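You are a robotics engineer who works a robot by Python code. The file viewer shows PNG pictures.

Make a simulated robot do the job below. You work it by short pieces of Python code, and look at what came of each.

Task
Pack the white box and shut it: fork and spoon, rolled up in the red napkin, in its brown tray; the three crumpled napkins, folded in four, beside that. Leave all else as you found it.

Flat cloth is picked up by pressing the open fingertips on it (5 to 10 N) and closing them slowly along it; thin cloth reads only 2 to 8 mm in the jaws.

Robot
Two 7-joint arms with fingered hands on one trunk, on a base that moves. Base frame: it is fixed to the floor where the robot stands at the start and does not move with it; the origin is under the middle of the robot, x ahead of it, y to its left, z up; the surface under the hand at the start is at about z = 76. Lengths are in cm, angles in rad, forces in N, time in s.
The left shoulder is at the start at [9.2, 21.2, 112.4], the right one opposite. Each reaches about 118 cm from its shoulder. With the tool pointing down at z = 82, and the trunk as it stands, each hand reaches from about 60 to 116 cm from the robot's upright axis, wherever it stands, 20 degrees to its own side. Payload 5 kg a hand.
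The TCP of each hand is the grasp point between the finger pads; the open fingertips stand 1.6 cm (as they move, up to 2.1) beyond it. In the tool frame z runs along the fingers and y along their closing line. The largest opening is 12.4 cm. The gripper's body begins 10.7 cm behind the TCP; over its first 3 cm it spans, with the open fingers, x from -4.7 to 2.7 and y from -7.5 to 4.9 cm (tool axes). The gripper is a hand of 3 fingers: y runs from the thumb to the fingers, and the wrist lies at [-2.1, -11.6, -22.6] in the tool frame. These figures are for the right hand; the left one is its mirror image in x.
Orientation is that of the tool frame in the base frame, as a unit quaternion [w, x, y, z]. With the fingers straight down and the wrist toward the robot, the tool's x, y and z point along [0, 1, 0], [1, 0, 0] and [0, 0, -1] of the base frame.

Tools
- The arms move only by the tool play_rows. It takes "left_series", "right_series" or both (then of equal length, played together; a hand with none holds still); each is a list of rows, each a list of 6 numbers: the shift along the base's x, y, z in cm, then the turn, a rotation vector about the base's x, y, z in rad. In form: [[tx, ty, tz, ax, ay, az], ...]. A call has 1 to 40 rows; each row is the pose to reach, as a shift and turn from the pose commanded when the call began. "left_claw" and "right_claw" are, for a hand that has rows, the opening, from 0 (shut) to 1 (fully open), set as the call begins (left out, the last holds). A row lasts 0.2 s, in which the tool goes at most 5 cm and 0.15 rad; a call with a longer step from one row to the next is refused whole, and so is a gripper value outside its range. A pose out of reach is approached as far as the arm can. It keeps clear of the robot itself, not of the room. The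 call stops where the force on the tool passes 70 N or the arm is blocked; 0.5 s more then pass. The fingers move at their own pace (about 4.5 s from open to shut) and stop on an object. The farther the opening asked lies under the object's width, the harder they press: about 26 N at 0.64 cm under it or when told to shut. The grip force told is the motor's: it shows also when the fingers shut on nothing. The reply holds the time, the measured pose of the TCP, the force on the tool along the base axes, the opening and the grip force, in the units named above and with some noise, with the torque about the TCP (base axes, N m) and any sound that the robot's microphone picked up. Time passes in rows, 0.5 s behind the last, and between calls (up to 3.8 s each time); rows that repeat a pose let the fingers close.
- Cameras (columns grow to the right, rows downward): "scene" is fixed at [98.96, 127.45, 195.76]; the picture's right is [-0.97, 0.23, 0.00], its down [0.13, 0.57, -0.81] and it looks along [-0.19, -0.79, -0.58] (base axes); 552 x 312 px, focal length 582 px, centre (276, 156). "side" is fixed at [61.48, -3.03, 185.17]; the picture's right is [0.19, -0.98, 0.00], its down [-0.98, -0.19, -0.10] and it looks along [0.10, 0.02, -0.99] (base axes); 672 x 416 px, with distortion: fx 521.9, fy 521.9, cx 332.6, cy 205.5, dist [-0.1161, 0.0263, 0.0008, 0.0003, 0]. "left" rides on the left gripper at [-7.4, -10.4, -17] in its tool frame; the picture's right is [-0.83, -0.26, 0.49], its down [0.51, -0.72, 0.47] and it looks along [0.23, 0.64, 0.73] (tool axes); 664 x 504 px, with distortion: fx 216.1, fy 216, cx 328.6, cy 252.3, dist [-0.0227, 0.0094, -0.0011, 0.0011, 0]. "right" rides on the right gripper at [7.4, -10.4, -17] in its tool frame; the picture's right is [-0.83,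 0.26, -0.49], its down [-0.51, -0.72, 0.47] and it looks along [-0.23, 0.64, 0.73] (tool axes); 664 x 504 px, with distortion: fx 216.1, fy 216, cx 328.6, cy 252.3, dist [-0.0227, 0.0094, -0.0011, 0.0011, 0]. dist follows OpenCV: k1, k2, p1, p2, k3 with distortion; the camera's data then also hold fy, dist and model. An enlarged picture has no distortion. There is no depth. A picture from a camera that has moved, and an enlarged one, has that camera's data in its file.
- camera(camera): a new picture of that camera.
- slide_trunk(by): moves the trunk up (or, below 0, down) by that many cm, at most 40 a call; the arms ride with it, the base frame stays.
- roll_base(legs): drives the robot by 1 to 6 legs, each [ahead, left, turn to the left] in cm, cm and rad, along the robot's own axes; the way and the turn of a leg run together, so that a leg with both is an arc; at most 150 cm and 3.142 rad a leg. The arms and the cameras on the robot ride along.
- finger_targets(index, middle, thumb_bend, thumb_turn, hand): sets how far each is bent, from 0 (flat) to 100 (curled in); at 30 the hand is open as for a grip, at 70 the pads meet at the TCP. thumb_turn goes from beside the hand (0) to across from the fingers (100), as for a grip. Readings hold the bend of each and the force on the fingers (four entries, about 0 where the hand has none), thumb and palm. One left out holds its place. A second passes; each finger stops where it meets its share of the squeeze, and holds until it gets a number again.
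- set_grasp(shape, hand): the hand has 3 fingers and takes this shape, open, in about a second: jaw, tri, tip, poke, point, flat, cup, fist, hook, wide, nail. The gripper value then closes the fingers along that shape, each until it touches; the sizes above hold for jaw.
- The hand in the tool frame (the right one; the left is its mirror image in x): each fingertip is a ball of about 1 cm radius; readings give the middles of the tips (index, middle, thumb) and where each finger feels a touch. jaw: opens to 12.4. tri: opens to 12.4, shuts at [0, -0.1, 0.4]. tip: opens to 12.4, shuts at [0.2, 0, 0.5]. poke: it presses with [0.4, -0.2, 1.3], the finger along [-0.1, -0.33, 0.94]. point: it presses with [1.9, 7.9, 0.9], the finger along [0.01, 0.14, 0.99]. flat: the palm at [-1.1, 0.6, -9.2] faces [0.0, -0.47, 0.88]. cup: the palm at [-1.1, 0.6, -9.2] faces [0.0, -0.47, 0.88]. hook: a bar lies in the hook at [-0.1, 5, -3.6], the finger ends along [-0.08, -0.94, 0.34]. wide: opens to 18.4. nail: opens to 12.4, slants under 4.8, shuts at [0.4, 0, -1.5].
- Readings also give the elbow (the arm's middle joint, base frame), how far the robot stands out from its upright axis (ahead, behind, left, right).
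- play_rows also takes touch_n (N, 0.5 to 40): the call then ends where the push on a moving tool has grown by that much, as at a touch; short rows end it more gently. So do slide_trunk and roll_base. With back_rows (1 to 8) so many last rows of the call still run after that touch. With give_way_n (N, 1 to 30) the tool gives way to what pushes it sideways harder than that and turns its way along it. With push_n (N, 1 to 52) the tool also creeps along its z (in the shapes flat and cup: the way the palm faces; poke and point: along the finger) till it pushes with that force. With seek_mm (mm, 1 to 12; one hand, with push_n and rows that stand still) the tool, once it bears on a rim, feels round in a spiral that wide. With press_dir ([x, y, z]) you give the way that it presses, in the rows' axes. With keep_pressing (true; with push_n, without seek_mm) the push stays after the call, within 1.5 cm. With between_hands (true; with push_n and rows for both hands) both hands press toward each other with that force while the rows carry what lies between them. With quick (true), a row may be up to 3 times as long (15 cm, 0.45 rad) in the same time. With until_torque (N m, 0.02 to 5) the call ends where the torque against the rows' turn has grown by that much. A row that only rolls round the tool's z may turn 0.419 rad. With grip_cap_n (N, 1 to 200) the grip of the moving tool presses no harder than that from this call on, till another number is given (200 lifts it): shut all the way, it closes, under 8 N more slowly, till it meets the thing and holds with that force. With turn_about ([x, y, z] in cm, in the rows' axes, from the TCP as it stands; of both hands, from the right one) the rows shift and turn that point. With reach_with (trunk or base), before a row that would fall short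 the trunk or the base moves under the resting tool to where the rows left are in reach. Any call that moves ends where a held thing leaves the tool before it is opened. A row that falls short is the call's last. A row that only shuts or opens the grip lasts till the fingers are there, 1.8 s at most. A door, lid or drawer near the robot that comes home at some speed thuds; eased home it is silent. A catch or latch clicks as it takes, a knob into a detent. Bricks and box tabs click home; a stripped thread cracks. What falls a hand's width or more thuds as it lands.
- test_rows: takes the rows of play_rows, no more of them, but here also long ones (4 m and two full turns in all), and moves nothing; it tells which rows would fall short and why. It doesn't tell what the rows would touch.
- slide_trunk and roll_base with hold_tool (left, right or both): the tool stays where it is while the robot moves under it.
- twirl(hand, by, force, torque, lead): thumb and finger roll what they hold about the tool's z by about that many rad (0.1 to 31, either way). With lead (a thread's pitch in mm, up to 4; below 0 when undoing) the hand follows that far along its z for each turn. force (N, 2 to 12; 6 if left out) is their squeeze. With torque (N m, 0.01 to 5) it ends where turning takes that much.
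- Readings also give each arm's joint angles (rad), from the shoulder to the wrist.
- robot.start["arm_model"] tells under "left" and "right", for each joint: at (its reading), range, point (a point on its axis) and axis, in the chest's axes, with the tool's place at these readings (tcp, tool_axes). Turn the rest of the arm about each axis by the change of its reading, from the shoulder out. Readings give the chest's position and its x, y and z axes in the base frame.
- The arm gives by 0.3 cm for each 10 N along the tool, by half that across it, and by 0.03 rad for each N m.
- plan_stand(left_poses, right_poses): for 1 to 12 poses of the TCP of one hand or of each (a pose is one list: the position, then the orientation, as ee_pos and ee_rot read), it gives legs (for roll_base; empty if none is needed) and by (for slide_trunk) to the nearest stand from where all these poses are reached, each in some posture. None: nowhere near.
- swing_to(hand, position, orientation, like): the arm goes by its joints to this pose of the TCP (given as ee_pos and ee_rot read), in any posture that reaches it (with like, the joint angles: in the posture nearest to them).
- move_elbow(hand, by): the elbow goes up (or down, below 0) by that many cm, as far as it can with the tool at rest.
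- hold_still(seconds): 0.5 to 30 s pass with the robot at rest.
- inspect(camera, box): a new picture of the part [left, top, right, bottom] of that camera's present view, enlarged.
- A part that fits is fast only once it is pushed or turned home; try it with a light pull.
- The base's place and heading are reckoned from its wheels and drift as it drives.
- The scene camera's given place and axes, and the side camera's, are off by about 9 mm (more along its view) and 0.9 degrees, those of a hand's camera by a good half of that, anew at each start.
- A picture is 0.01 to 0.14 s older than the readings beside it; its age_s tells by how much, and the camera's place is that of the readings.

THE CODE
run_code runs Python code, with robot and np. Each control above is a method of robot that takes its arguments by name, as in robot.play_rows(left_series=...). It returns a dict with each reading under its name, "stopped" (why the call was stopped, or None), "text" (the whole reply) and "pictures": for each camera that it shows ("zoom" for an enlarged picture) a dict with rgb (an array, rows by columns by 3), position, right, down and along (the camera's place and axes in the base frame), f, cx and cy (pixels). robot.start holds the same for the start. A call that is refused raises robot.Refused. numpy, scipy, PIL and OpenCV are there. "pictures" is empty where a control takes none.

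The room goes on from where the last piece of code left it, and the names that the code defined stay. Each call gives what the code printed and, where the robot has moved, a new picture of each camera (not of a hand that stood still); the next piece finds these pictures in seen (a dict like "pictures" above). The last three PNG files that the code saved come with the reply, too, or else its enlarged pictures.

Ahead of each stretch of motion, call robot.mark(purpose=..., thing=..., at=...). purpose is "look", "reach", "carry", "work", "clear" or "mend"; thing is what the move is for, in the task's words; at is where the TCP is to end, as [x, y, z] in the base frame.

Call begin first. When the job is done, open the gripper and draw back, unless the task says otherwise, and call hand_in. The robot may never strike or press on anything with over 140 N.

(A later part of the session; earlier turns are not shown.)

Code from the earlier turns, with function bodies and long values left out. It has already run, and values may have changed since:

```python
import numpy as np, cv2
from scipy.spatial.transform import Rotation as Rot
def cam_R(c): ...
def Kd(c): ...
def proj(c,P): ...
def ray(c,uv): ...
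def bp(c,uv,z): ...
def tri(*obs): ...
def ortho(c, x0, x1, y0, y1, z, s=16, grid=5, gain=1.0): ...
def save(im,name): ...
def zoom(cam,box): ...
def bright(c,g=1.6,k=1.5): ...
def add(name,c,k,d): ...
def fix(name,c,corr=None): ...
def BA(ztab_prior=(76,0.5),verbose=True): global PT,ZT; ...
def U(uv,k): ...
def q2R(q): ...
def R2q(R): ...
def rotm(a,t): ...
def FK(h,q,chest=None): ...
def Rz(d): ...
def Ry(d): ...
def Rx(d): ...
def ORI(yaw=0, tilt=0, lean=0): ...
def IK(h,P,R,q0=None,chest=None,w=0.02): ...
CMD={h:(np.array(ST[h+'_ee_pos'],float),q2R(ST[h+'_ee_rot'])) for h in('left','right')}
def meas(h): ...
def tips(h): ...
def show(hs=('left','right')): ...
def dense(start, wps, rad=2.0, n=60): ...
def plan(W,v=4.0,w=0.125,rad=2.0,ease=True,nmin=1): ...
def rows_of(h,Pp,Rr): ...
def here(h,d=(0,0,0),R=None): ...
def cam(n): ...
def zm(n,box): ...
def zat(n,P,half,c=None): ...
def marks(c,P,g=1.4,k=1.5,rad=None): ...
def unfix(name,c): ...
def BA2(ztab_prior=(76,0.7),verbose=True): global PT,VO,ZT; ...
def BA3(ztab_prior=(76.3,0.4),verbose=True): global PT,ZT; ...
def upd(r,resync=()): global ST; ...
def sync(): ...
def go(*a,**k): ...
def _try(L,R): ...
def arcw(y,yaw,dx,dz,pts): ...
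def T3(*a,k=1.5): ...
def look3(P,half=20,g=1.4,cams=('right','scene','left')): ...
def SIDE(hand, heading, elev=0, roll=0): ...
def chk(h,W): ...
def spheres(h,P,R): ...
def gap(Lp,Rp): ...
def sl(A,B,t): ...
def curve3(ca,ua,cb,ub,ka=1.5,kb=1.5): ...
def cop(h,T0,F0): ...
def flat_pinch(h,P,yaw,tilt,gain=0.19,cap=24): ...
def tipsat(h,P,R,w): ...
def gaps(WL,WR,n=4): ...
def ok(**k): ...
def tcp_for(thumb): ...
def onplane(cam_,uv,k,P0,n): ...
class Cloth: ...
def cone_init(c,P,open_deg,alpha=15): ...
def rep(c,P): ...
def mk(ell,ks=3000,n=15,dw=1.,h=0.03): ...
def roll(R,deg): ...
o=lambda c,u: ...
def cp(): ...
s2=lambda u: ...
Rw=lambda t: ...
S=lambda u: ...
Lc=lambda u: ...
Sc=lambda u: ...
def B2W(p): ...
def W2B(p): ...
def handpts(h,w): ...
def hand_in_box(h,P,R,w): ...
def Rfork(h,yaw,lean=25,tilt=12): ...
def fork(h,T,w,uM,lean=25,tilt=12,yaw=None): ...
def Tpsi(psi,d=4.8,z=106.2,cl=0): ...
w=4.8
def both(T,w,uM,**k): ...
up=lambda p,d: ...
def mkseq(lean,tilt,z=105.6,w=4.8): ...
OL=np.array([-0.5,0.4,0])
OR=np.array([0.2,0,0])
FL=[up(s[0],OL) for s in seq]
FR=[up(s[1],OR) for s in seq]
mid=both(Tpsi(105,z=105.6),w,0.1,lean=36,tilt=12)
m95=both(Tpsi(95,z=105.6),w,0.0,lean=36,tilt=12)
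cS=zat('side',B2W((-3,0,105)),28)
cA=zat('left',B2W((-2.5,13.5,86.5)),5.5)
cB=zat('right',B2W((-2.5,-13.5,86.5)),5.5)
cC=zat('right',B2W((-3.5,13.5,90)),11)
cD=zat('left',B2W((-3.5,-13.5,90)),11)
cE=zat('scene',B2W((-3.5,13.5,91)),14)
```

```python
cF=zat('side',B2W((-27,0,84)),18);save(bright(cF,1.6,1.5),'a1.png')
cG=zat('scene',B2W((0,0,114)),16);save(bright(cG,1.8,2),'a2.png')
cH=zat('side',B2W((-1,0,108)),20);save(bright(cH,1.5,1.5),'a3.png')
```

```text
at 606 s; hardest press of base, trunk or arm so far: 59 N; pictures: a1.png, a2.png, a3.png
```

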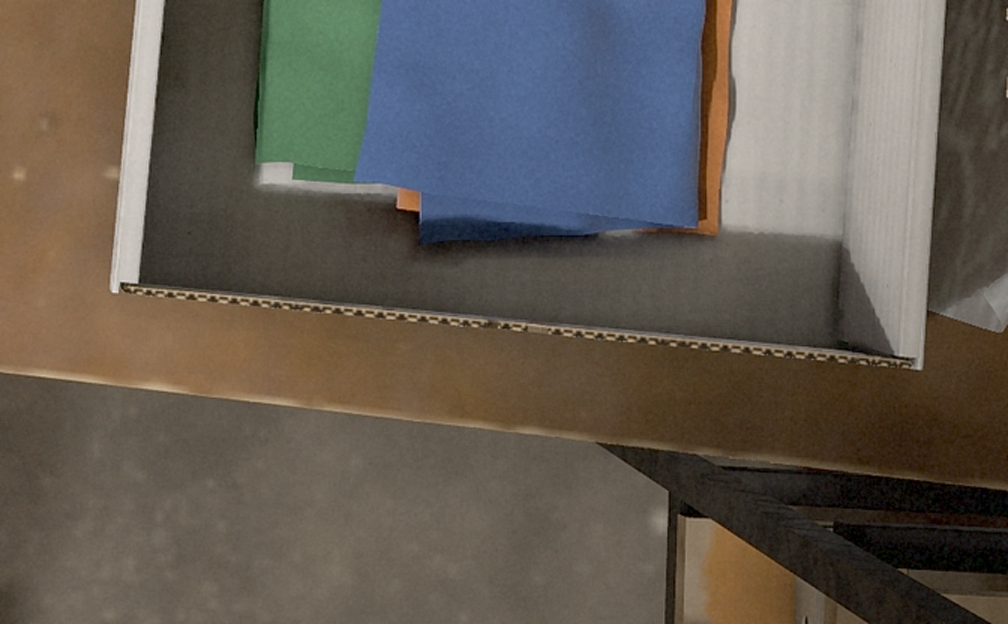

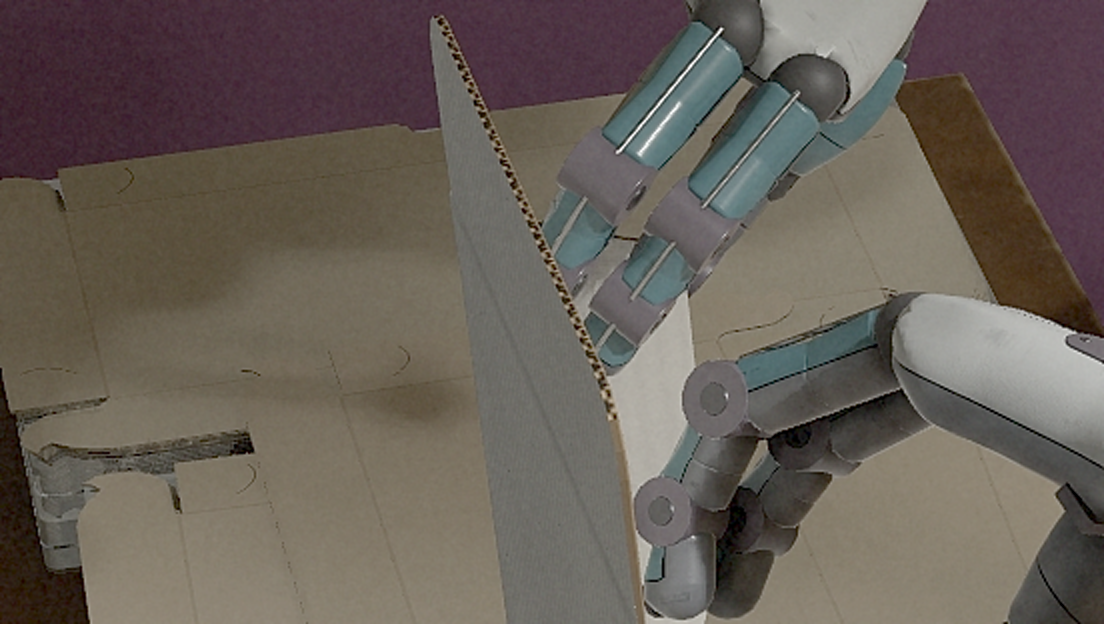

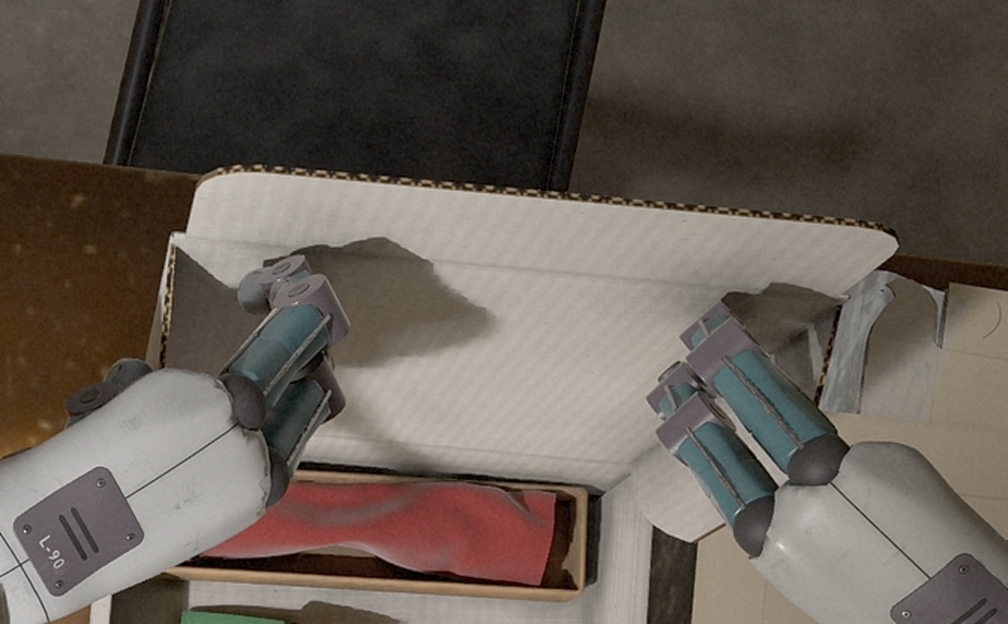

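```python
print('front corners',W2B(bp(cF,U([(111,292),(923,369),(124,283),(900,357)],1.5),84.35)).round(2))
print('flap top L',W2B(tri((cG,U((608,405),2)),(cH,U((222,168),1.5)))[0]).round(2),'R',W2B(tri((cG,U((441,17),2)),(cH,U((878,224),1.5)))[0]).round(2))
print('crease',W2B(bp(cH,U([(187,233),(520,268),(845,298)],1.5),111.25)).round(2))
print('hinge R',W2B(bp(cH,U([(634,470)],1.5),84.6)).round(2))
print('table edge',W2B(bp(cF,U([(0,372),(300,405),(600,442)],1.5),76.15)).round(1))
```

```text
front corners [[-28.08  14.21  84.35]
 [-27.38 -15.38  84.35]
 [-27.7   13.78  84.35]
 [-27.05 -14.51  84.35]]
flap top L [  0.57  12.33 117.97] R [  0.99 -11.44 118.2 ]
crease [[  0.31  13.06 111.25]
 [  0.44  -0.32 111.25]
 [  0.74 -13.31 111.25]]
hinge R [[ -0.38 -13.48  84.6 ]]
table edge [[-31.8  18.   76.2]
 [-31.7   6.2  76.2]
 [-31.8  -5.7  76.2]]
at 606 s; hardest press of base, trunk or arm so far: 59 N; pictures: none, as the robot has not moved
```

```python
relL=up(both(Tpsi(72,z=105.8),w,-0.5,lean=36,tilt=12)[0],OL);relR=up(both(Tpsi(72,z=105.8),w,-0.5,lean=36,tilt=12)[1],OR)
BO=B2W((-0.3,0,0));BY=6.1
HU,HZ,LL_,FF=0.15,84.35,26.9,6.8
def Rup(e):
    e=np.radians(e);return Rz(BY)@np.array([[0,-1,0],[np.sin(e),0,-np.cos(e)],[np.cos(e),0,np.sin(e)]]).T
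def chain(th,ph,d,cl=0):
    t=np.radians(th);a=np.radians(th-ph)
    C=np.array([HU-LL_*np.cos(t),HZ+LL_*np.sin(t)]);D=np.array([-np.cos(a),np.sin(a)]);n=np.array([np.sin(a),np.cos(a)])
    return C+d*D+(1.17+cl)*n,C,C+FF*D
VT=8.5
def hook(th,ph,d,w,e=None,cl=0,gapf=0):
    T,C,E=chain(th,ph,d,cl);hp=handpts('right',w);Tw=B2W((T[0],VT,T[1]))
    pose=lambda e:(Tw-Rup(e)@hp['T'][0],Rup(e))
    t=np.radians(th)
    def f(e):
        H=hand_in_box('right',*pose(e),w)
        return min(-(H[k][0][0]-HU)*np.sin(t)-(H[k][0][2]-HZ)*np.cos(t)-H[k][1]-0.17 for k in ('M','Md','Mp','I','Id','Ip'))-gapf
    if e is None:
        from scipy.optimize import brentq
        e=brentq(f,-60,55)
    return pose(e),e,f(e)
wr=5.5
planA=[(91.7,0,5.9,None,.6,.6),(91.7,15,5.8,None,0,0),(91.7,35,5.6,None,0,0),(91,60,5.4,None,0,.2),(87,80,5.1,21,0,0),(78,92,4.8,18,0,0),(65,93,4.5,10,0,0),(50,93,4.2,0,0,0),(35,95,3.9,-12,0,0),(24,98,3.7,-22,0,0),(17,102,3.6,-25,0,0),(12,101,3.5,-25,0,0)]
HK=[]
for th,ph,d,e,cl,gf in planA:
    p,e,g=hook(th,ph,d,wr,e,cl,gf);HK.append(p);H=hand_in_box('right',*p,wr)
    print(th,ph,round(e,1),round(g,1),p[0].round(1),'edge',chain(th,ph,d)[2].round(1),{k:H[k][0].round(1).tolist() for k in ('T','Tip','M','Mp','W')})
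Rs=Rz(BY)@Rz(-40)@Rx(-45)@ORI(0,0);wl=7
def stop(u=1.4,v=10,z=82.7): return B2W((u,v,z))-Rs@handpts('left',wl)['I'][0],Rs
print({k:v[0].round(1).tolist() for k,v in hand_in_box('left',*stop(),wl).items()})
back=lambda p,d:(p[0]-d*p[1][:,2],p[1])
sync()
WL=[relL,up(back(relL,5),(0,.5,1)),(B2W((-6,23,108)),sl(relL[1],Rs,0.45)),back(stop(2.4),9),back(stop(2.4),2.5)]
H0=HK[0]
WR=[relR,up(back(relR,5),(0,-.5,1)),(B2W((-11,-8,118)),sl(relR[1],H0[1],0.4)),(H0[0]+B2W((-6,-3,0))-BO+[0,0,4.5],sl(relR[1],H0[1],0.9)),up(H0,(0,0,3.2))]
print(gaps(WL,WR,2))
chk('left',WL+[stop()]);chk('right',WR+HK)
ok(L=WL+[stop()]*len(HK),R=WR+HK)
```

```text
91.7 0 -30.2 -0.0 [ 88.5  -8.7 114.1] edge [  1.1 118. ] {'T': [2.9, 8.5, 117.1], 'Tip': [1.7, 8.5, 119.4], 'M': [-0.8, 10.1, 110.6], 'Mp': [-5.1, 10.1, 110.5], 'W': [-13.1, 10.6, 135.5]}
91.7 15 -8.2 -0.0 [ 87.6  -8.8 113.5] edge [ -0.6 117.9] {'T': [0.8, 8.5, 117.2], 'Tip': [-1.2, 8.5, 118.9], 'M': [-0.3, 10.1, 109.7], 'Mp': [-4.1, 10.1, 108.0], 'W': [-20.9, 10.6, 128.2]}
91.7 35 6.2 -0.0 [ 86.7  -8.9 112.8] edge [ -2.8 116.9] {'T': [-1.1, 8.5, 116.6], 'Tip': [-3.5, 8.5, 117.7], 'M': [-0.3, 10.1, 109.1], 'Mp': [-3.6, 10.1, 106.5], 'W': [-24.9, 10.6, 121.9]}
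91 60 19.9 0.0 [ 85.3  -9.  111.4] edge [ -5.2 114.7] {'T': [-3.4, 8.5, 115.0], 'Tip': [-6.0, 8.5, 115.6], 'M': [-0.8, 10.1, 108.0], 'Mp': [-3.4, 10.1, 104.7], 'W': [-27.8, 10.6, 114.6]}
87 80 21 1.3 [ 82.6  -9.3 109.3] edge [ -8. 112.] {'T': [-6.2, 8.5, 113.0], 'Tip': [-8.7, 8.5, 113.5], 'M': [-3.4, 10.1, 106.0], 'Mp': [-6.0, 10.1, 102.6], 'W': [-30.5, 10.6, 112.1]}
78 92 18 2.8 [ 78.3  -9.8 106.9] edge [-12. 109.] {'T': [-10.4, 8.5, 110.6], 'Tip': [-12.9, 8.5, 111.3], 'M': [-8.0, 10.1, 103.5], 'Mp': [-10.8, 10.1, 100.3], 'W': [-34.7, 10.6, 111.0]}
65 93 10 5.3 [ 72.4 -10.4 103.9] edge [-17.2 105.5] {'T': [-15.7, 8.5, 107.7], 'Tip': [-18.2, 8.5, 108.7], 'M': [-14.4, 10.1, 100.3], 'Mp': [-17.5, 10.1, 97.5], 'W': [-39.8, 10.6, 111.4]}
50 93 0 7.9 [ 66.5 -11.1  99.2] edge [-22.1 100.3] {'T': [-21.0, 8.5, 102.9], 'Tip': [-23.2, 8.5, 104.4], 'M': [-21.0, 10.1, 95.4], 'Mp': [-24.6, 10.1, 93.2], 'W': [-44.1, 10.6, 110.8]}
35 95 -12 9.7 [ 61.9 -11.5  93.4] edge [-25.3  93.9] {'T': [-24.8, 8.5, 97.0], 'Tip': [-26.7, 8.5, 98.8], 'M': [-26.4, 10.1, 89.6], 'Mp': [-30.3, 10.1, 88.2], 'W': [-45.8, 10.6, 109.5]}
24 98 -22 10.2 [ 59.6 -11.8  88.7] edge [-26.3  88.8] {'T': [-26.6, 8.5, 92.1], 'Tip': [-28.1, 8.5, 94.2], 'M': [-29.3, 10.1, 85.1], 'Mp': [-33.5, 10.1, 84.4], 'W': [-45.0, 10.6, 108.0]}
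17 102 -25 10.0 [ 59.  -11.9  85.5] edge [-26.2  85.4] {'T': [-27.1, 8.5, 88.7], 'Tip': [-28.4, 8.5, 91.0], 'M': [-30.2, 10.1, 81.9], 'Mp': [-34.4, 10.1, 81.4], 'W': [-44.6, 10.6, 105.6]}
12 101 -25 9.7 [ 58.6 -11.9  83.3] edge [-26.3  83.1] {'T': [-27.4, 8.5, 86.5], 'Tip': [-28.8, 8.5, 88.7], 'M': [-30.5, 10.1, 79.6], 'Mp': [-34.7, 10.1, 79.1], 'W': [-45.0, 10.6, 103.3]}
{'T': [-5.1, 16.3, 82.1], 'Tip': [-5.0, 18.3, 83.7], 'Tm': [-3.5, 20.4, 86.3], 'Tb': [-1.7, 22.6, 89.2], 'I': [1.4, 10.0, 82.7], 'Id': [2.6, 10.3, 83.7], 'Ip': [3.9, 11.5, 85.5], 'Im': [5.0, 14.8, 88.7], 'M': [2.5, 11.3, 81.0], 'Md': [4.3, 11.1, 81.9], 'Mp': [5.6, 12.0, 83.5], 'Mm': [6.5, 16.0, 86.8], 'P1': [5.9, 18.5, 88.8], 'P2': [4.1, 21.7, 89.7], 'P3': [2.5, 25.3, 91.4], 'W': [0.9, 34.5, 96.9], 'C': [-5.0, 25.5, 99.7]}
[(14.2, 25.0), (15.2, 26.5), (16.6, 28.0), (18.1, 29.4), (19.3, 30.7), (22.9, 33.0), (23.4, 30.5), (23.4, 33.7), (20.2, 33.2), (17.9, 33.7)]
left [ 84.   -4.1 107.3] [ 1.97  0.46 -1.61  1.7   0.7  -0.55  0.28] 0.0 [[51.0, 51.0, 124.0], [69.0, 11.0, 121.0]]
left [ 80.8  -2.9 112.1] [ 2.03  0.51 -1.59  1.81  0.74 -0.61  0.29] 0.0 [[50.0, 53.0, 127.0], [66.0, 12.0, 126.0]]
left [ 80.3   5.  108. ] [ 1.92  0.63 -1.45  1.69  1.41 -0.67  0.16] 0.0 [[47.0, 58.0, 123.0], [72.0, 22.0, 125.0]]
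left [90.4  1.6 88.8] [ 1.6   0.23 -1.16  0.8   1.94 -0.94 -0.14] 0.0 [[51.0, 41.0, 108.0], [91.0, 23.0, 103.0]]
left [87.9 -2.3 84.2] [ 1.54  0.21 -1.19  0.84  1.91 -0.86 -0.13] 0.0 [[50.0, 40.0, 105.0], [88.0, 19.0, 99.0]]
left [85.9 -3.8 82.5] [ 1.51  0.22 -1.21  0.9   1.89 -0.81 -0.09] 0.0 [[49.0, 40.0, 104.0], [86.0, 17.0, 97.0]]
right [ 86.9 -30.4 107.3] [ 1.71  1.11 -1.2   1.29  2.43 -0.92 -1.82] 0.0 [[30.0, -51.0, 120.0], [74.0, -47.0, 121.0]]
right [ 83.9 -32.2 112.1] [ 1.75  1.19 -1.19  1.37  2.42 -0.96 -1.76] 0.0 [[27.0, -53.0, 122.0], [71.0, -49.0, 126.0]]
right [ 78.7 -26.3 118. ] [ 1.96  1.17 -1.24  1.6   2.02 -1.25 -1.93] 0.0 [[29.0, -52.0, 126.0], [69.0, -38.0, 138.0]]
right [ 82.8 -12.3 118.6] [ 2.14  0.88 -1.43  1.73  1.51 -1.46 -2.24] 0.0 [[40.0, -44.0, 131.0], [70.0, -13.0, 141.0]]
right [ 88.5  -8.7 117.3] [ 2.14  0.74 -1.49  1.61  1.4  -1.45 -2.38] 0.0 [[44.0, -39.0, 131.0], [75.0, -8.0, 139.0]]
right [ 88.5  -8.7 114.1] [ 2.11  0.75 -1.51  1.62  1.37 -1.41 -2.36] 0.0 [[44.0, -39.0, 130.0], [75.0, -8.0, 135.0]]
right [ 87.6  -8.8 113.5] [ 1.99  0.88 -1.5   1.88  0.93 -1.16 -2.13] 0.0 [[40.0, -44.0, 126.0], [67.0, -9.0, 128.0]]
right [ 86.7  -8.9 112.8] [ 1.87  0.94 -1.48  1.99  0.55 -1.05 -1.93] 0.0 [[38.0, -46.0, 122.0], [63.0, -9.0, 122.0]]
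right [ 85.3  -9.  111.4] [ 1.71  0.96 -1.46  2.04  0.12 -0.98 -1.72] 0.0 [[36.0, -47.0, 117.0], [60.0, -10.0, 115.0]]
right [ 82.6  -9.3 109.3] [ 1.66  0.99 -1.46  2.09  0.02 -1.   -1.67] 0.0 [[34.0, -47.0, 116.0], [57.0, -10.0, 112.0]]
right [ 78.3  -9.8 106.9] [ 1.63  1.04 -1.48  2.19  0.03 -1.04 -1.66] 0.0 [[32.0, -49.0, 116.0], [53.0, -10.0, 111.0]]
right [ 72.4 -10.4 103.9] [ 1.62  1.11 -1.51  2.31  0.15 -1.11 -1.7 ] 0.0 [[29.0, -51.0, 117.0], [48.0, -11.0, 111.0]]
right [ 66.5 -11.1  99.2] [ 1.61  1.16 -1.55  2.4   0.28 -1.17 -1.73] 0.0 [[27.0, -52.0, 117.0], [44.0, -11.0, 111.0]]
right [ 61.9 -11.5  93.4] [ 1.6   1.18 -1.59  2.43  0.45 -1.2  -1.78] 0.0 [[26.0, -52.0, 117.0], [42.0, -12.0, 109.0]]
right [ 59.6 -11.8  88.7] [ 1.59  1.16 -1.62  2.39  0.61 -1.22 -1.84] 0.0 [[27.0, -52.0, 117.0], [43.0, -11.0, 108.0]]
right [ 59.  -11.9  85.5] [ 1.57  1.15 -1.64  2.36  0.62 -1.21 -1.85] 0.0 [[27.0, -51.0, 116.0], [43.0, -11.0, 106.0]]
right [ 58.6 -11.9  83.3] [ 1.53  1.14 -1.66  2.34  0.57 -1.18 -1.83] 0.0 [[27.0, -51.0, 115.0], [43.0, -11.0, 103.0]]
39 rows: every row is in reach
at 606 s; hardest press of base, trunk or arm so far: 59 N; pictures: scene, side
```

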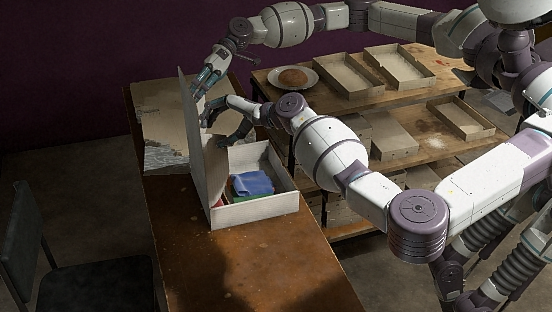

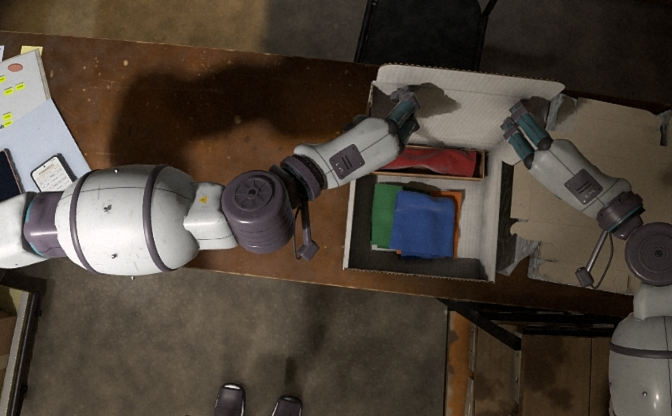

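```python
def boxpts(th=91.7,ph=0,ps=80):
    t=np.radians(th);a=np.radians(th-ph);p=np.radians(ps)
    e=np.array([-np.cos(t),0,np.sin(t)]);m=np.array([-np.sin(t),0,-np.cos(t)]);H=np.array([HU,0,HZ]);V=np.array([0,1.,0])
    out=[H+h*e+v*V for h in np.arange(0,LL_,.5) for v in np.arange(-13.3,13.4,.7)]
    D=np.array([-np.cos(a),0,np.sin(a)])
    out+=[H+LL_*e+d*D+v*V for d in np.arange(0,FF+.1,.425) for v in np.arange(-13.3,13.4,.7)]
    for s in (1,-1):
        for d in np.linspace(0,6.7,15):
            h0=np.interp(d,[0,1,2.4,4.1,5.6,6.7],[.4,.5,1.7,4.3,7.7,11.5]);h1=26.4-d*2.5/6.7
            out+=[H+h*e+s*V*(13.2+d*np.cos(p))+m*d*np.sin(p) for h in np.linspace(h0,h1,40)]
    for z in np.arange(76.3,84.4,.5):
        out+=[np.array([u,v,z]) for u in np.arange(-27.4,.3,.5) for v in (14.5,13.8,-13.8,-14.5)]
        out+=[np.array([u,v,z]) for u in (-27.3,.15) for v in np.arange(-14.5,14.6,.5)]
    return np.array(out)
from scipy.spatial import cKDTree
def pathclear(h,W,w,tree,n=5):
    p=CMD[h];res=[]
    for q in W:
        best=(99,)
        for t in np.linspace(0,1,n+1)[1:]:
            H=hand_in_box(h,np.array(p[0])*(1-t)+np.array(q[0])*t,sl(p[1],q[1],t),w)
            best=min(best,min((round(float(tree.query(c)[0]-r-.17),1),k) for k,(c,r) in H.items()))
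        res.append(best);p=q
    return res
tr=cKDTree(boxpts())
WL[2]=(B2W((-5,25,106)),sl(relL[1],Rs,0.45))
print(pathclear('left',WL+[stop()],7,tr));print(pathclear('left',WL[:2],4.8,tr));print(pathclear('right',WR+[HK[0]],5.5,tr))
```

```text
[(0.5, 'M'), (1.7, 'M'), (0.7, 'I'), (3.3, 'I'), (2.0, 'T'), (0.1, 'I')]
[(-0.1, 'T'), (1.5, 'M')]
[(-0.4, 'T'), (1.4, 'T'), (3.4, 'T'), (4.2, 'T'), (0.7, 'I'), (-0.0, 'Tip')]
at 606 s; hardest press of base, trunk or arm so far: 59 N; pictures: none, as the robot has not moved
```

```python
WL[1]=up(back(relL,5),(0,1,2.2));WL[2]=(B2W((-5,25,107.5)),sl(relL[1],Rs,0.45))
WR[1]=up(back(relR,5),(0,-.5,1.5))
print(pathclear('left',WL,7,tr),gaps(WL,WR,1))
robot.mark(purpose='reach',thing="white box, the lid's front flap",at=HK[0][0].round(1).tolist())
go(L=WL,R=WR,lc=7,rc=5.5,v=3,rad=2)
cA=zat('left',B2W((0,13,83)),9);cB=zat('right',B2W((0,8.5,115)),10)
save(np.hstack([bright(cA,1.6,1),bright(cB,1.4,1)]),'a1.png')
cS=zat('side',B2W((-3,0,105)),28);save(bright(cS,1.5,2),'a2.png')
cC=zat('scene',B2W((-2,10,103)),42);save(bright(cC,1.7,2),'a3.png')
```

```text
[(0.5, 'M'), (1.7, 'M'), (2.0, 'I'), (3.3, 'I'), (2.0, 'T')] [(15.2, 26.5), (18.6, 29.9), (25.2, 35.1), (23.4, 33.7), (17.9, 33.7)]
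t 610.5 stopped None
left P [87.79, -2.32, 84.25] cmd [87.86 -2.26 84.22] rerr [ 0.003 -0.003 -0.001] F [1.2, -0.9, -0.1] w 6.98 g 0.0 ff [0.0, 0.1, 0.0, 0.1, 0.1, 0.1] el [50.79, 40.61, 108.9]
right P [88.37, -8.67, 117.31] cmd [ 88.46  -8.71 117.27] rerr [-0.005 -0.002  0.002] F [0.2, -0.3, 0.3] w 5.5 g 0.0 ff [0.0, 0.0, 0.1, 0.1, 0.0, 0.0] el [43.99, -39.08, 131.01]
  > left joints allow a turn about the tool's z of: [0.524, -1.745]
  > right joints allow a turn about the tool's z of: [2.094, -1.92]
  > hardest press of base, trunk or arm so far: 59 N
  > stops so far: 1
at 611 s; hardest press of base, trunk or arm so far: 59 N; pictures: scene, right, left, side, a1.png, a2.png, a3.png
```

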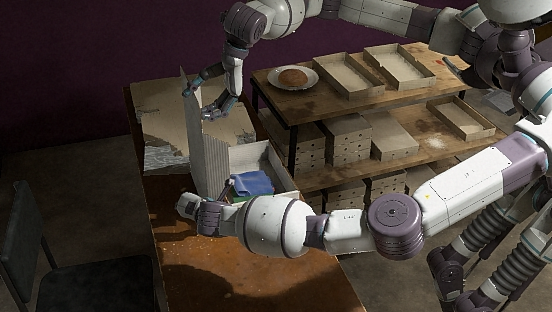

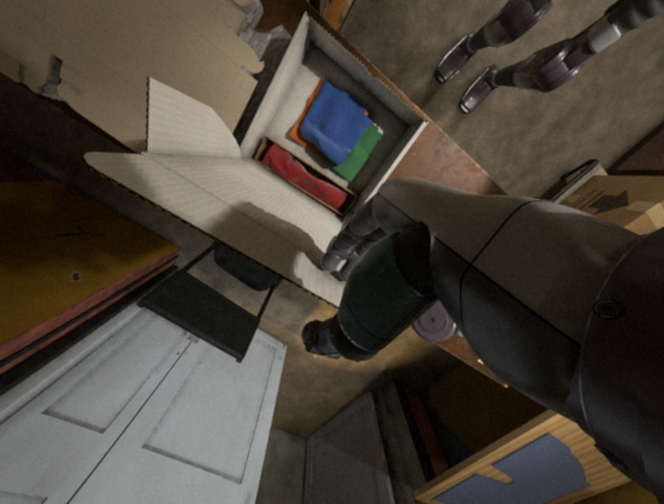

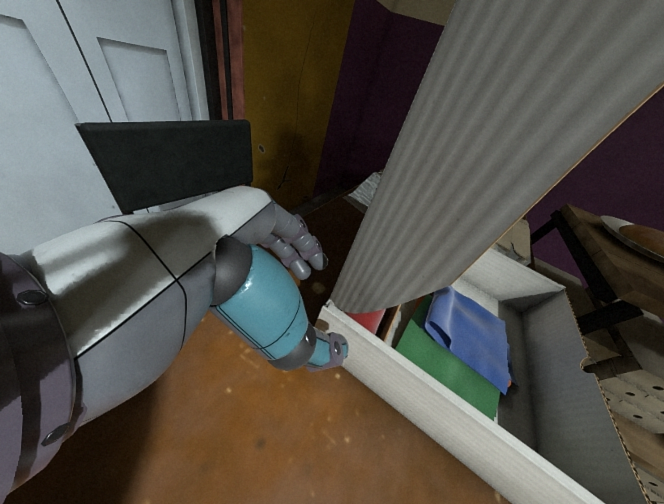

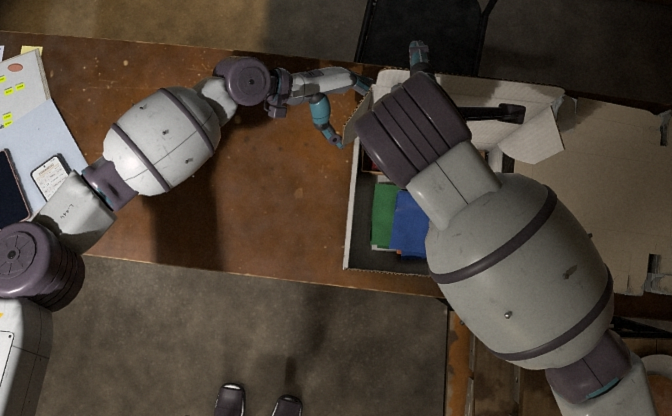

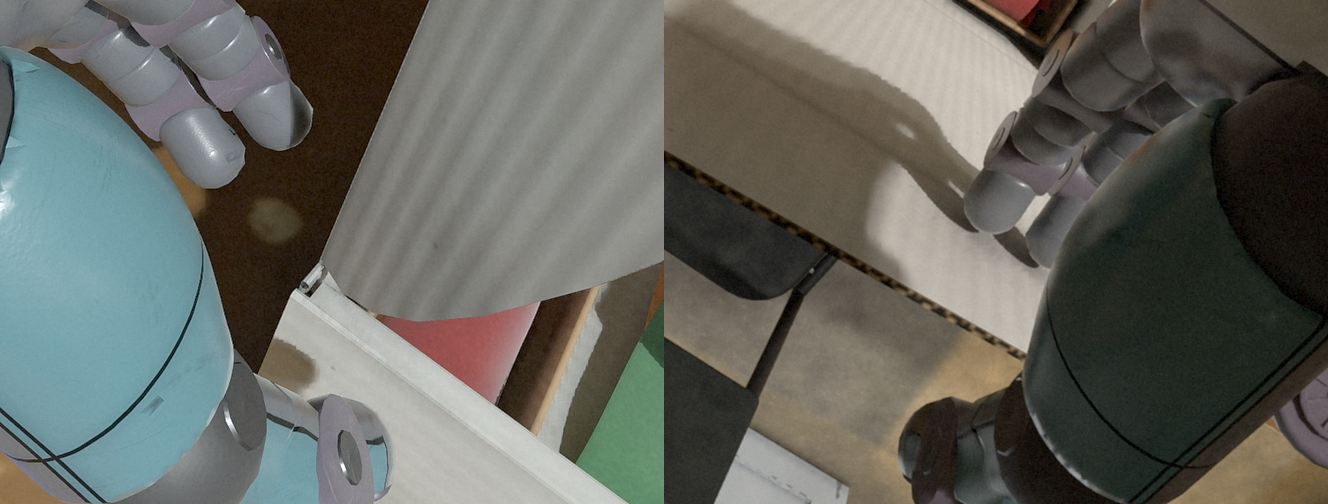

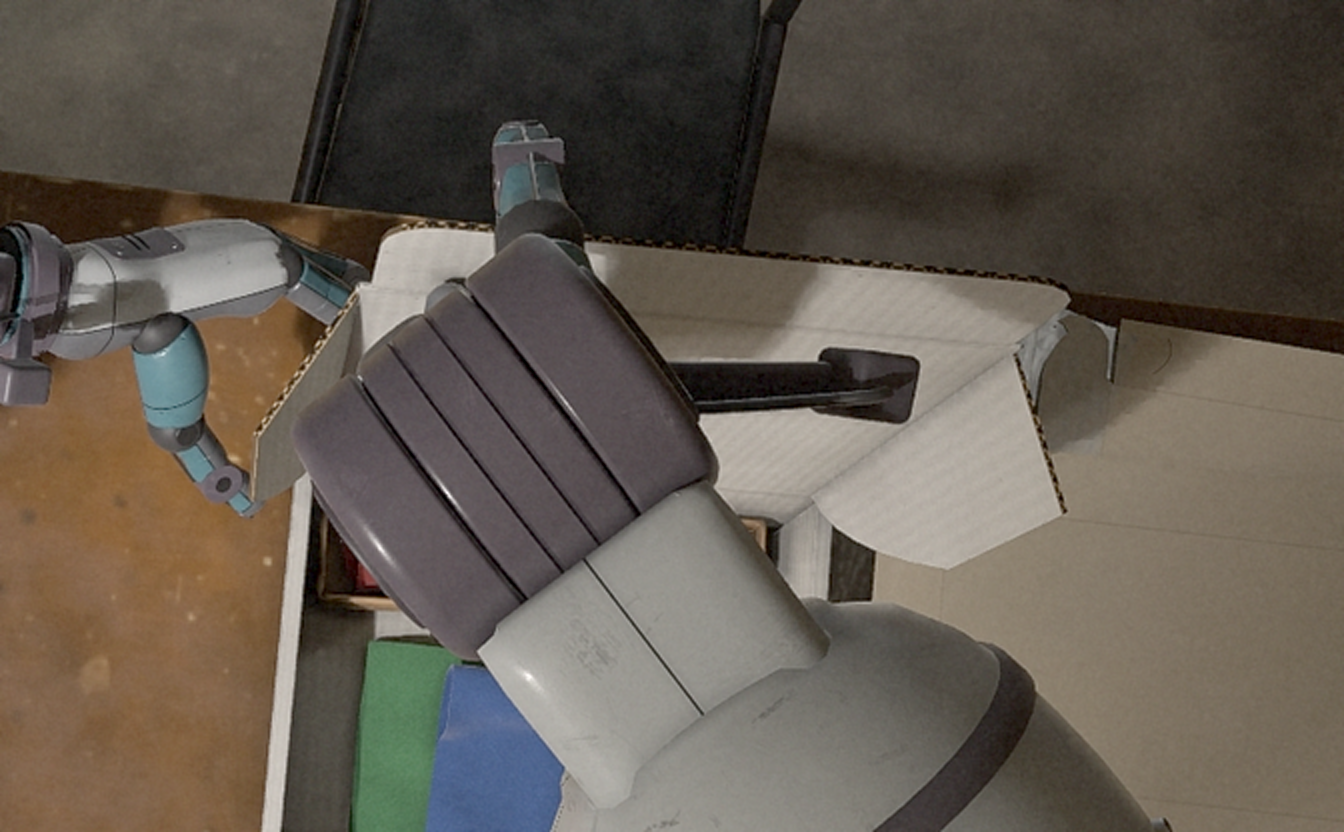

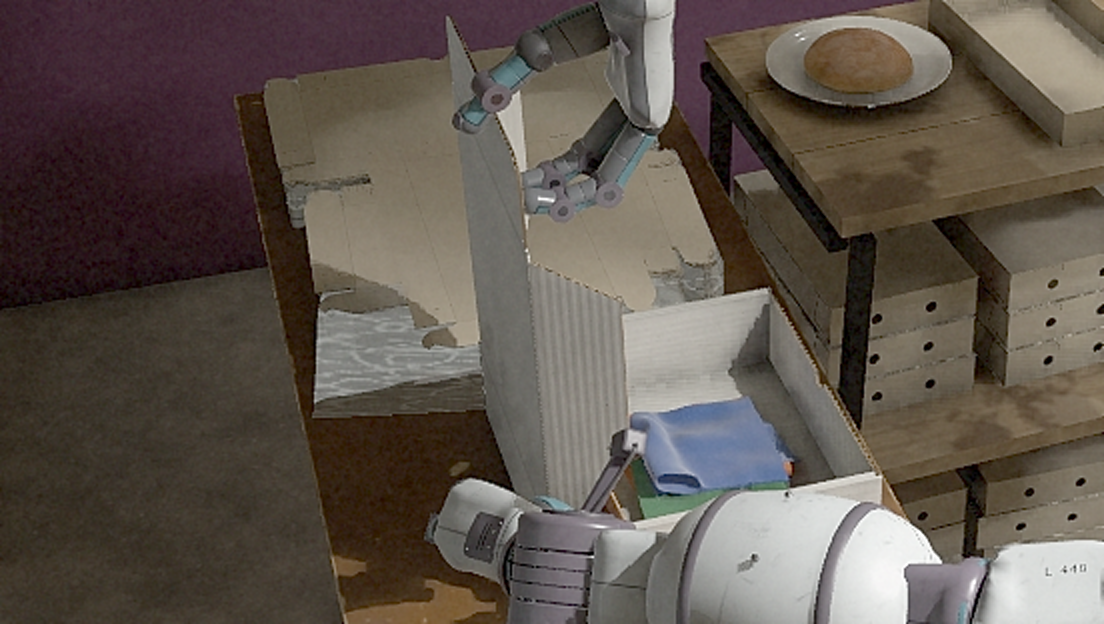

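```python
def flapang(c,k,root,tip,s):
    a=W2B(bp(c,U([root],k),110.7)[0]);b=W2B(bp(c,U([tip],k),108.25)[0]);d=b-a
    return a.round(2),b.round(2),round(np.degrees(np.arctan2(-d[0],s*d[1])),1),round(np.hypot(d[0],d[1]),2)
print(flapang(cS,2,(358,288),(255,436),1),flapang(cS,2,(1017,355),(1065,512),-1))
cS=zat('side',B2W((-3,0,105)),28);save(bright(cS,1.5,2),'a2.png')
print(W2B(bp(cA,np.array([[291,297.],[578,465]]),84.35)).round(2))
```

```text
(array([  0.28,  13.58, 110.7 ]), array([ -5.68,  17.22, 108.25]), np.float64(58.6), np.float64(6.98)) (array([ 8.000e-02, -1.354e+01,  1.107e+02]), array([ -5.64, -16.92, 108.25]), np.float64(59.4), np.float64(6.63))
[[-0.16 15.78 84.35]
 [-7.54 14.73 84.35]]
at 611 s; hardest press of base, trunk or arm so far: 59 N; pictures: a2.png
```

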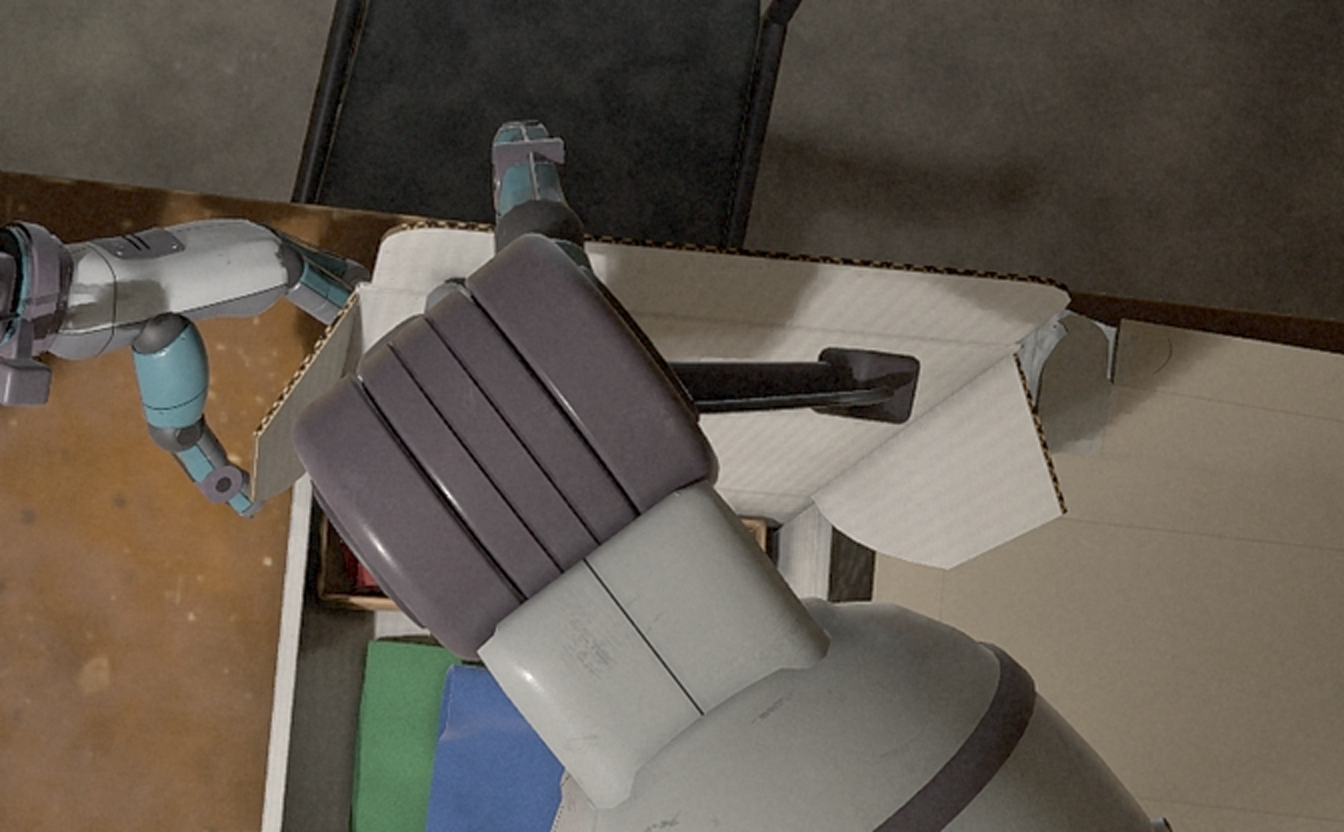

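```python
def sidept(th,ps,s,h=20,d=4.7,cl=0):
    t=np.radians(th);p=np.radians(ps)
    e=np.array([-np.cos(t),0,np.sin(t)]);m=np.array([-np.sin(t),0,-np.cos(t)]);V=np.array([0,s,0.])
    return np.array([HU,0,HZ])+h*e+13.25*V+d*(np.cos(p)*V+np.sin(p)*m)+(1.17+cl)*(np.sin(p)*V-np.cos(p)*m)
stages=[(91,59,1.0),(91,76,0),(90,94,0),(75,94,0),(60,94,0),(45,94,0),(28,93,0)]
trees=[cKDTree(boxpts(th,57,ps)) for th,ps,cl in stages]
def evalR(h,R,key,w):
    s=1 if h=='left' else -1;out=(99,);low=999
    for (th,ps,cl),t_ in zip(stages,trees):
        P=B2W(sidept(th,ps,s,cl=cl))-R@handpts(h,w)[key][0];H=hand_in_box(h,P,R,w)
        out=min(out,min((round(float(t_.query(c)[0]-r-.17),1),k,th) for k,(c,r) in H.items() if k!=key))
        low=min(low,min(c[2]-r for c,r in H.values()))
    return out,round(low,1)
print('left',evalR('left',Rs,'I',7))
res=[]
for hd in (15,25,35,45,55):
    for el in (-25,-35,-45,-55):
        for ro in (0,-20,-40,20,40):
            R=Rz(hd)@Rup(el)@Rz(ro)
            o_,low=evalR('right',R,'T',5.5);ang=np.degrees(Rot.from_matrix(R@Rup(-25).T).magnitude())
            if o_[0]>=0.3 and low>84.3: res.append((round(ang),hd,el,ro,o_,low))
for r_ in sorted(res)[:12]: print(r_)
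cK=zat('scene',B2W((-10,-22,80)),22);save(bright(cK,1.7,2),'a1.png')
```

```text
left ((0.1, 'Id', 28), np.float64(86.8))
(45, 45, -55, 40, (0.5, 'I', 28), np.float64(84.9))
(50, 55, -55, 40, (0.4, 'Tip', 28), np.float64(84.9))
at 611 s; hardest press of base, trunk or arm so far: 59 N; pictures: a1.png
```

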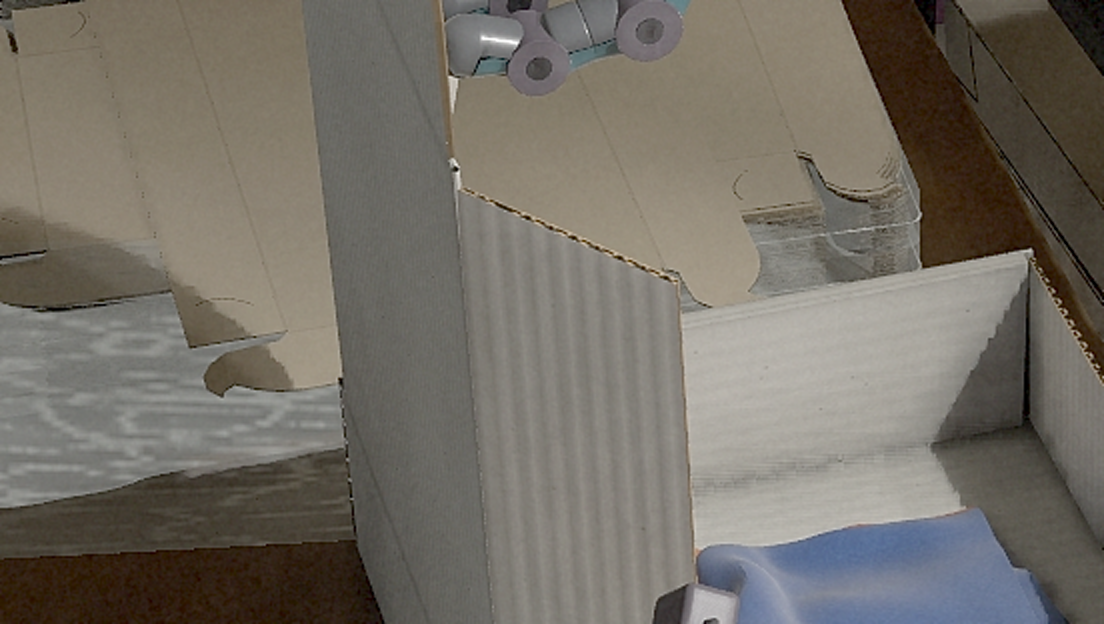

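```python
res=[]
for key in ('M','I','T'):
  for hd in (15,30,45,60,75):
    for el in (0,-12,-25,-40,-55):
        for ro in (-60,-40,-20,0,20,40,60):
            R=Rz(hd)@Rup(el)@Rz(ro)
            o_,low=evalR('right',R,key,5.5);ang=np.degrees(Rot.from_matrix(R@Rup(-5).T).magnitude())
            if o_[0]>=0.1 and low>84.3: res.append((round(ang),key,hd,el,ro,o_,float(low)))
for r_ in sorted(res)[:25]: print(r_)
print(tri((cK,U((222,396),2)),(cS,U((1112,381),2))))
```

```text
(30, 'M', 30, 0, 0, (0.3, 'Md', 91), 86.0)
(31, 'M', 30, -12, 0, (0.3, 'Md', 91), 86.8)
(45, 'M', 45, 0, 0, (0.6, 'Md', 91), 86.0)
(47, 'M', 45, -12, 20, (0.3, 'Md', 91), 86.9)
(48, 'M', 45, -25, 20, (0.4, 'Md', 91), 87.6)
(48, 'M', 45, 0, 20, (0.1, 'Md', 91), 86.1)
(53, 'M', 45, -40, 20, (0.1, 'T', 90), 87.9)
(60, 'M', 60, -12, 20, (0.6, 'T', 90), 86.9)
(60, 'M', 60, 0, 0, (0.5, 'T', 60), 86.0)
(62, 'M', 45, -55, 20, (0.4, 'Md', 91), 88.1)
(62, 'M', 60, 0, 20, (0.5, 'Md', 91), 86.1)
(62, 'T', 30, -25, 60, (0.3, 'P1', 28), 84.5)
(63, 'T', 45, -55, 40, (0.5, 'I', 28), 84.9)
(65, 'M', 60, -40, 40, (0.5, 'Md', 91), 87.3)
(65, 'M', 60, -25, 40, (0.4, 'Md', 91), 87.1)
(66, 'M', 60, -12, 40, (0.3, 'Md', 91), 86.6)
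(66, 'T', 45, -40, 60, (0.4, 'Mm', 28), 85.1)
(66, 'T', 45, -25, 60, (0.2, 'Id', 28), 84.5)
(69, 'T', 60, -55, 40, (0.3, 'Tip', 45), 84.9)
(70, 'M', 60, 0, 40, (0.2, 'Md', 91), 85.9)
(71, 'M', 60, -55, 20, (0.2, 'Tip', 90), 88.1)
(72, 'M', 60, -40, 60, (0.1, 'Md', 91), 86.9)
(72, 'T', 60, -40, 60, (0.6, 'I', 28), 85.1)
(73, 'M', 60, -25, 60, (0.1, 'Md', 91), 86.6)
(73, 'T', 60, -55, 60, (0.8, 'Tip', 28), 85.9)
(array([ 98.22, -46.52,  76.93]), [array([-51.2, -26.6]), array([-26.9,  33.2])])
at 611 s; hardest press of base, trunk or arm so far: 59 N; pictures: none, as the robot has not moved
```

```python
planA=[(91.3,0,5.9,None,.45,.4),(91.3,15,5.8,None,0,0),(91.3,35,5.6,None,0,0),(91,60,5.4,None,0,.2),(90,85,5.1,24,0,0),(89.5,100,5.0,25,0,0),(89,114,4.9,26,0,0)]
HK=[]
for th,ph,d,e,cl,gf in planA:
    p,e,g=hook(th,ph,d,wr,e,cl,gf);HK.append(p);print(ph,round(e,1),round(g,1))
robot.mark(purpose='work',thing="white box, crease the front flap",at=HK[-1][0].round(1).tolist())
go(R=HK[:4],v=1.1,w=0.085,rad=0.4)
go(R=HK[4:],v=1.1,w=0.085,rad=0.4,hold=1)
cC=zat('scene',B2W((-2,10,108)),18);save(bright(cC,1.7,2),'a3.png')
cB=zat('right',B2W((-2,4,110)),14);save(bright(cB,1.4,1.5),'a1.png')
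```

```text
0 -26.9 -0.0
15 -7.8 -0.0
35 6.6 0.0
60 19.9 0.0
85 24 0.7
100 25 0.8
114 26 0.6
t 613.8 stopped None
right P [85.32, -9.03, 111.57] cmd [ 85.31  -9.05 111.35] rerr [0.001 0.001 0.003] F [-0.1, -1.2, 4.2] w 5.57 g 0.0 ff [0.0, 0.0, 0.0, 0.0, 3.9, 0.1] el [36.01, -46.7, 118.21]
  > right joints allow a turn about the tool's z of: [5.76, -2.094]
  > hardest press of base, trunk or arm so far: 59 N
  > stops so far: 1
t 615.7 stopped None
right P [83.89, -9.18, 106.88] cmd [ 83.86  -9.2  106.67] rerr [0.002 0.005 0.002] F [-0.1, -0.8, 5.3] w 5.41 g 0.1 ff [0.0, 0.0, 0.0, 0.0, 4.8, 0.0] el [34.7, -46.6, 114.31]
  > right joints allow a turn about the tool's z of: [4.887, -2.094]
  > hardest press of base, trunk or arm so far: 59 N
  > stops so far: 1
at 616 s; hardest press of base, trunk or arm so far: 59 N; pictures: scene, right, side, a3.png, a1.png
```

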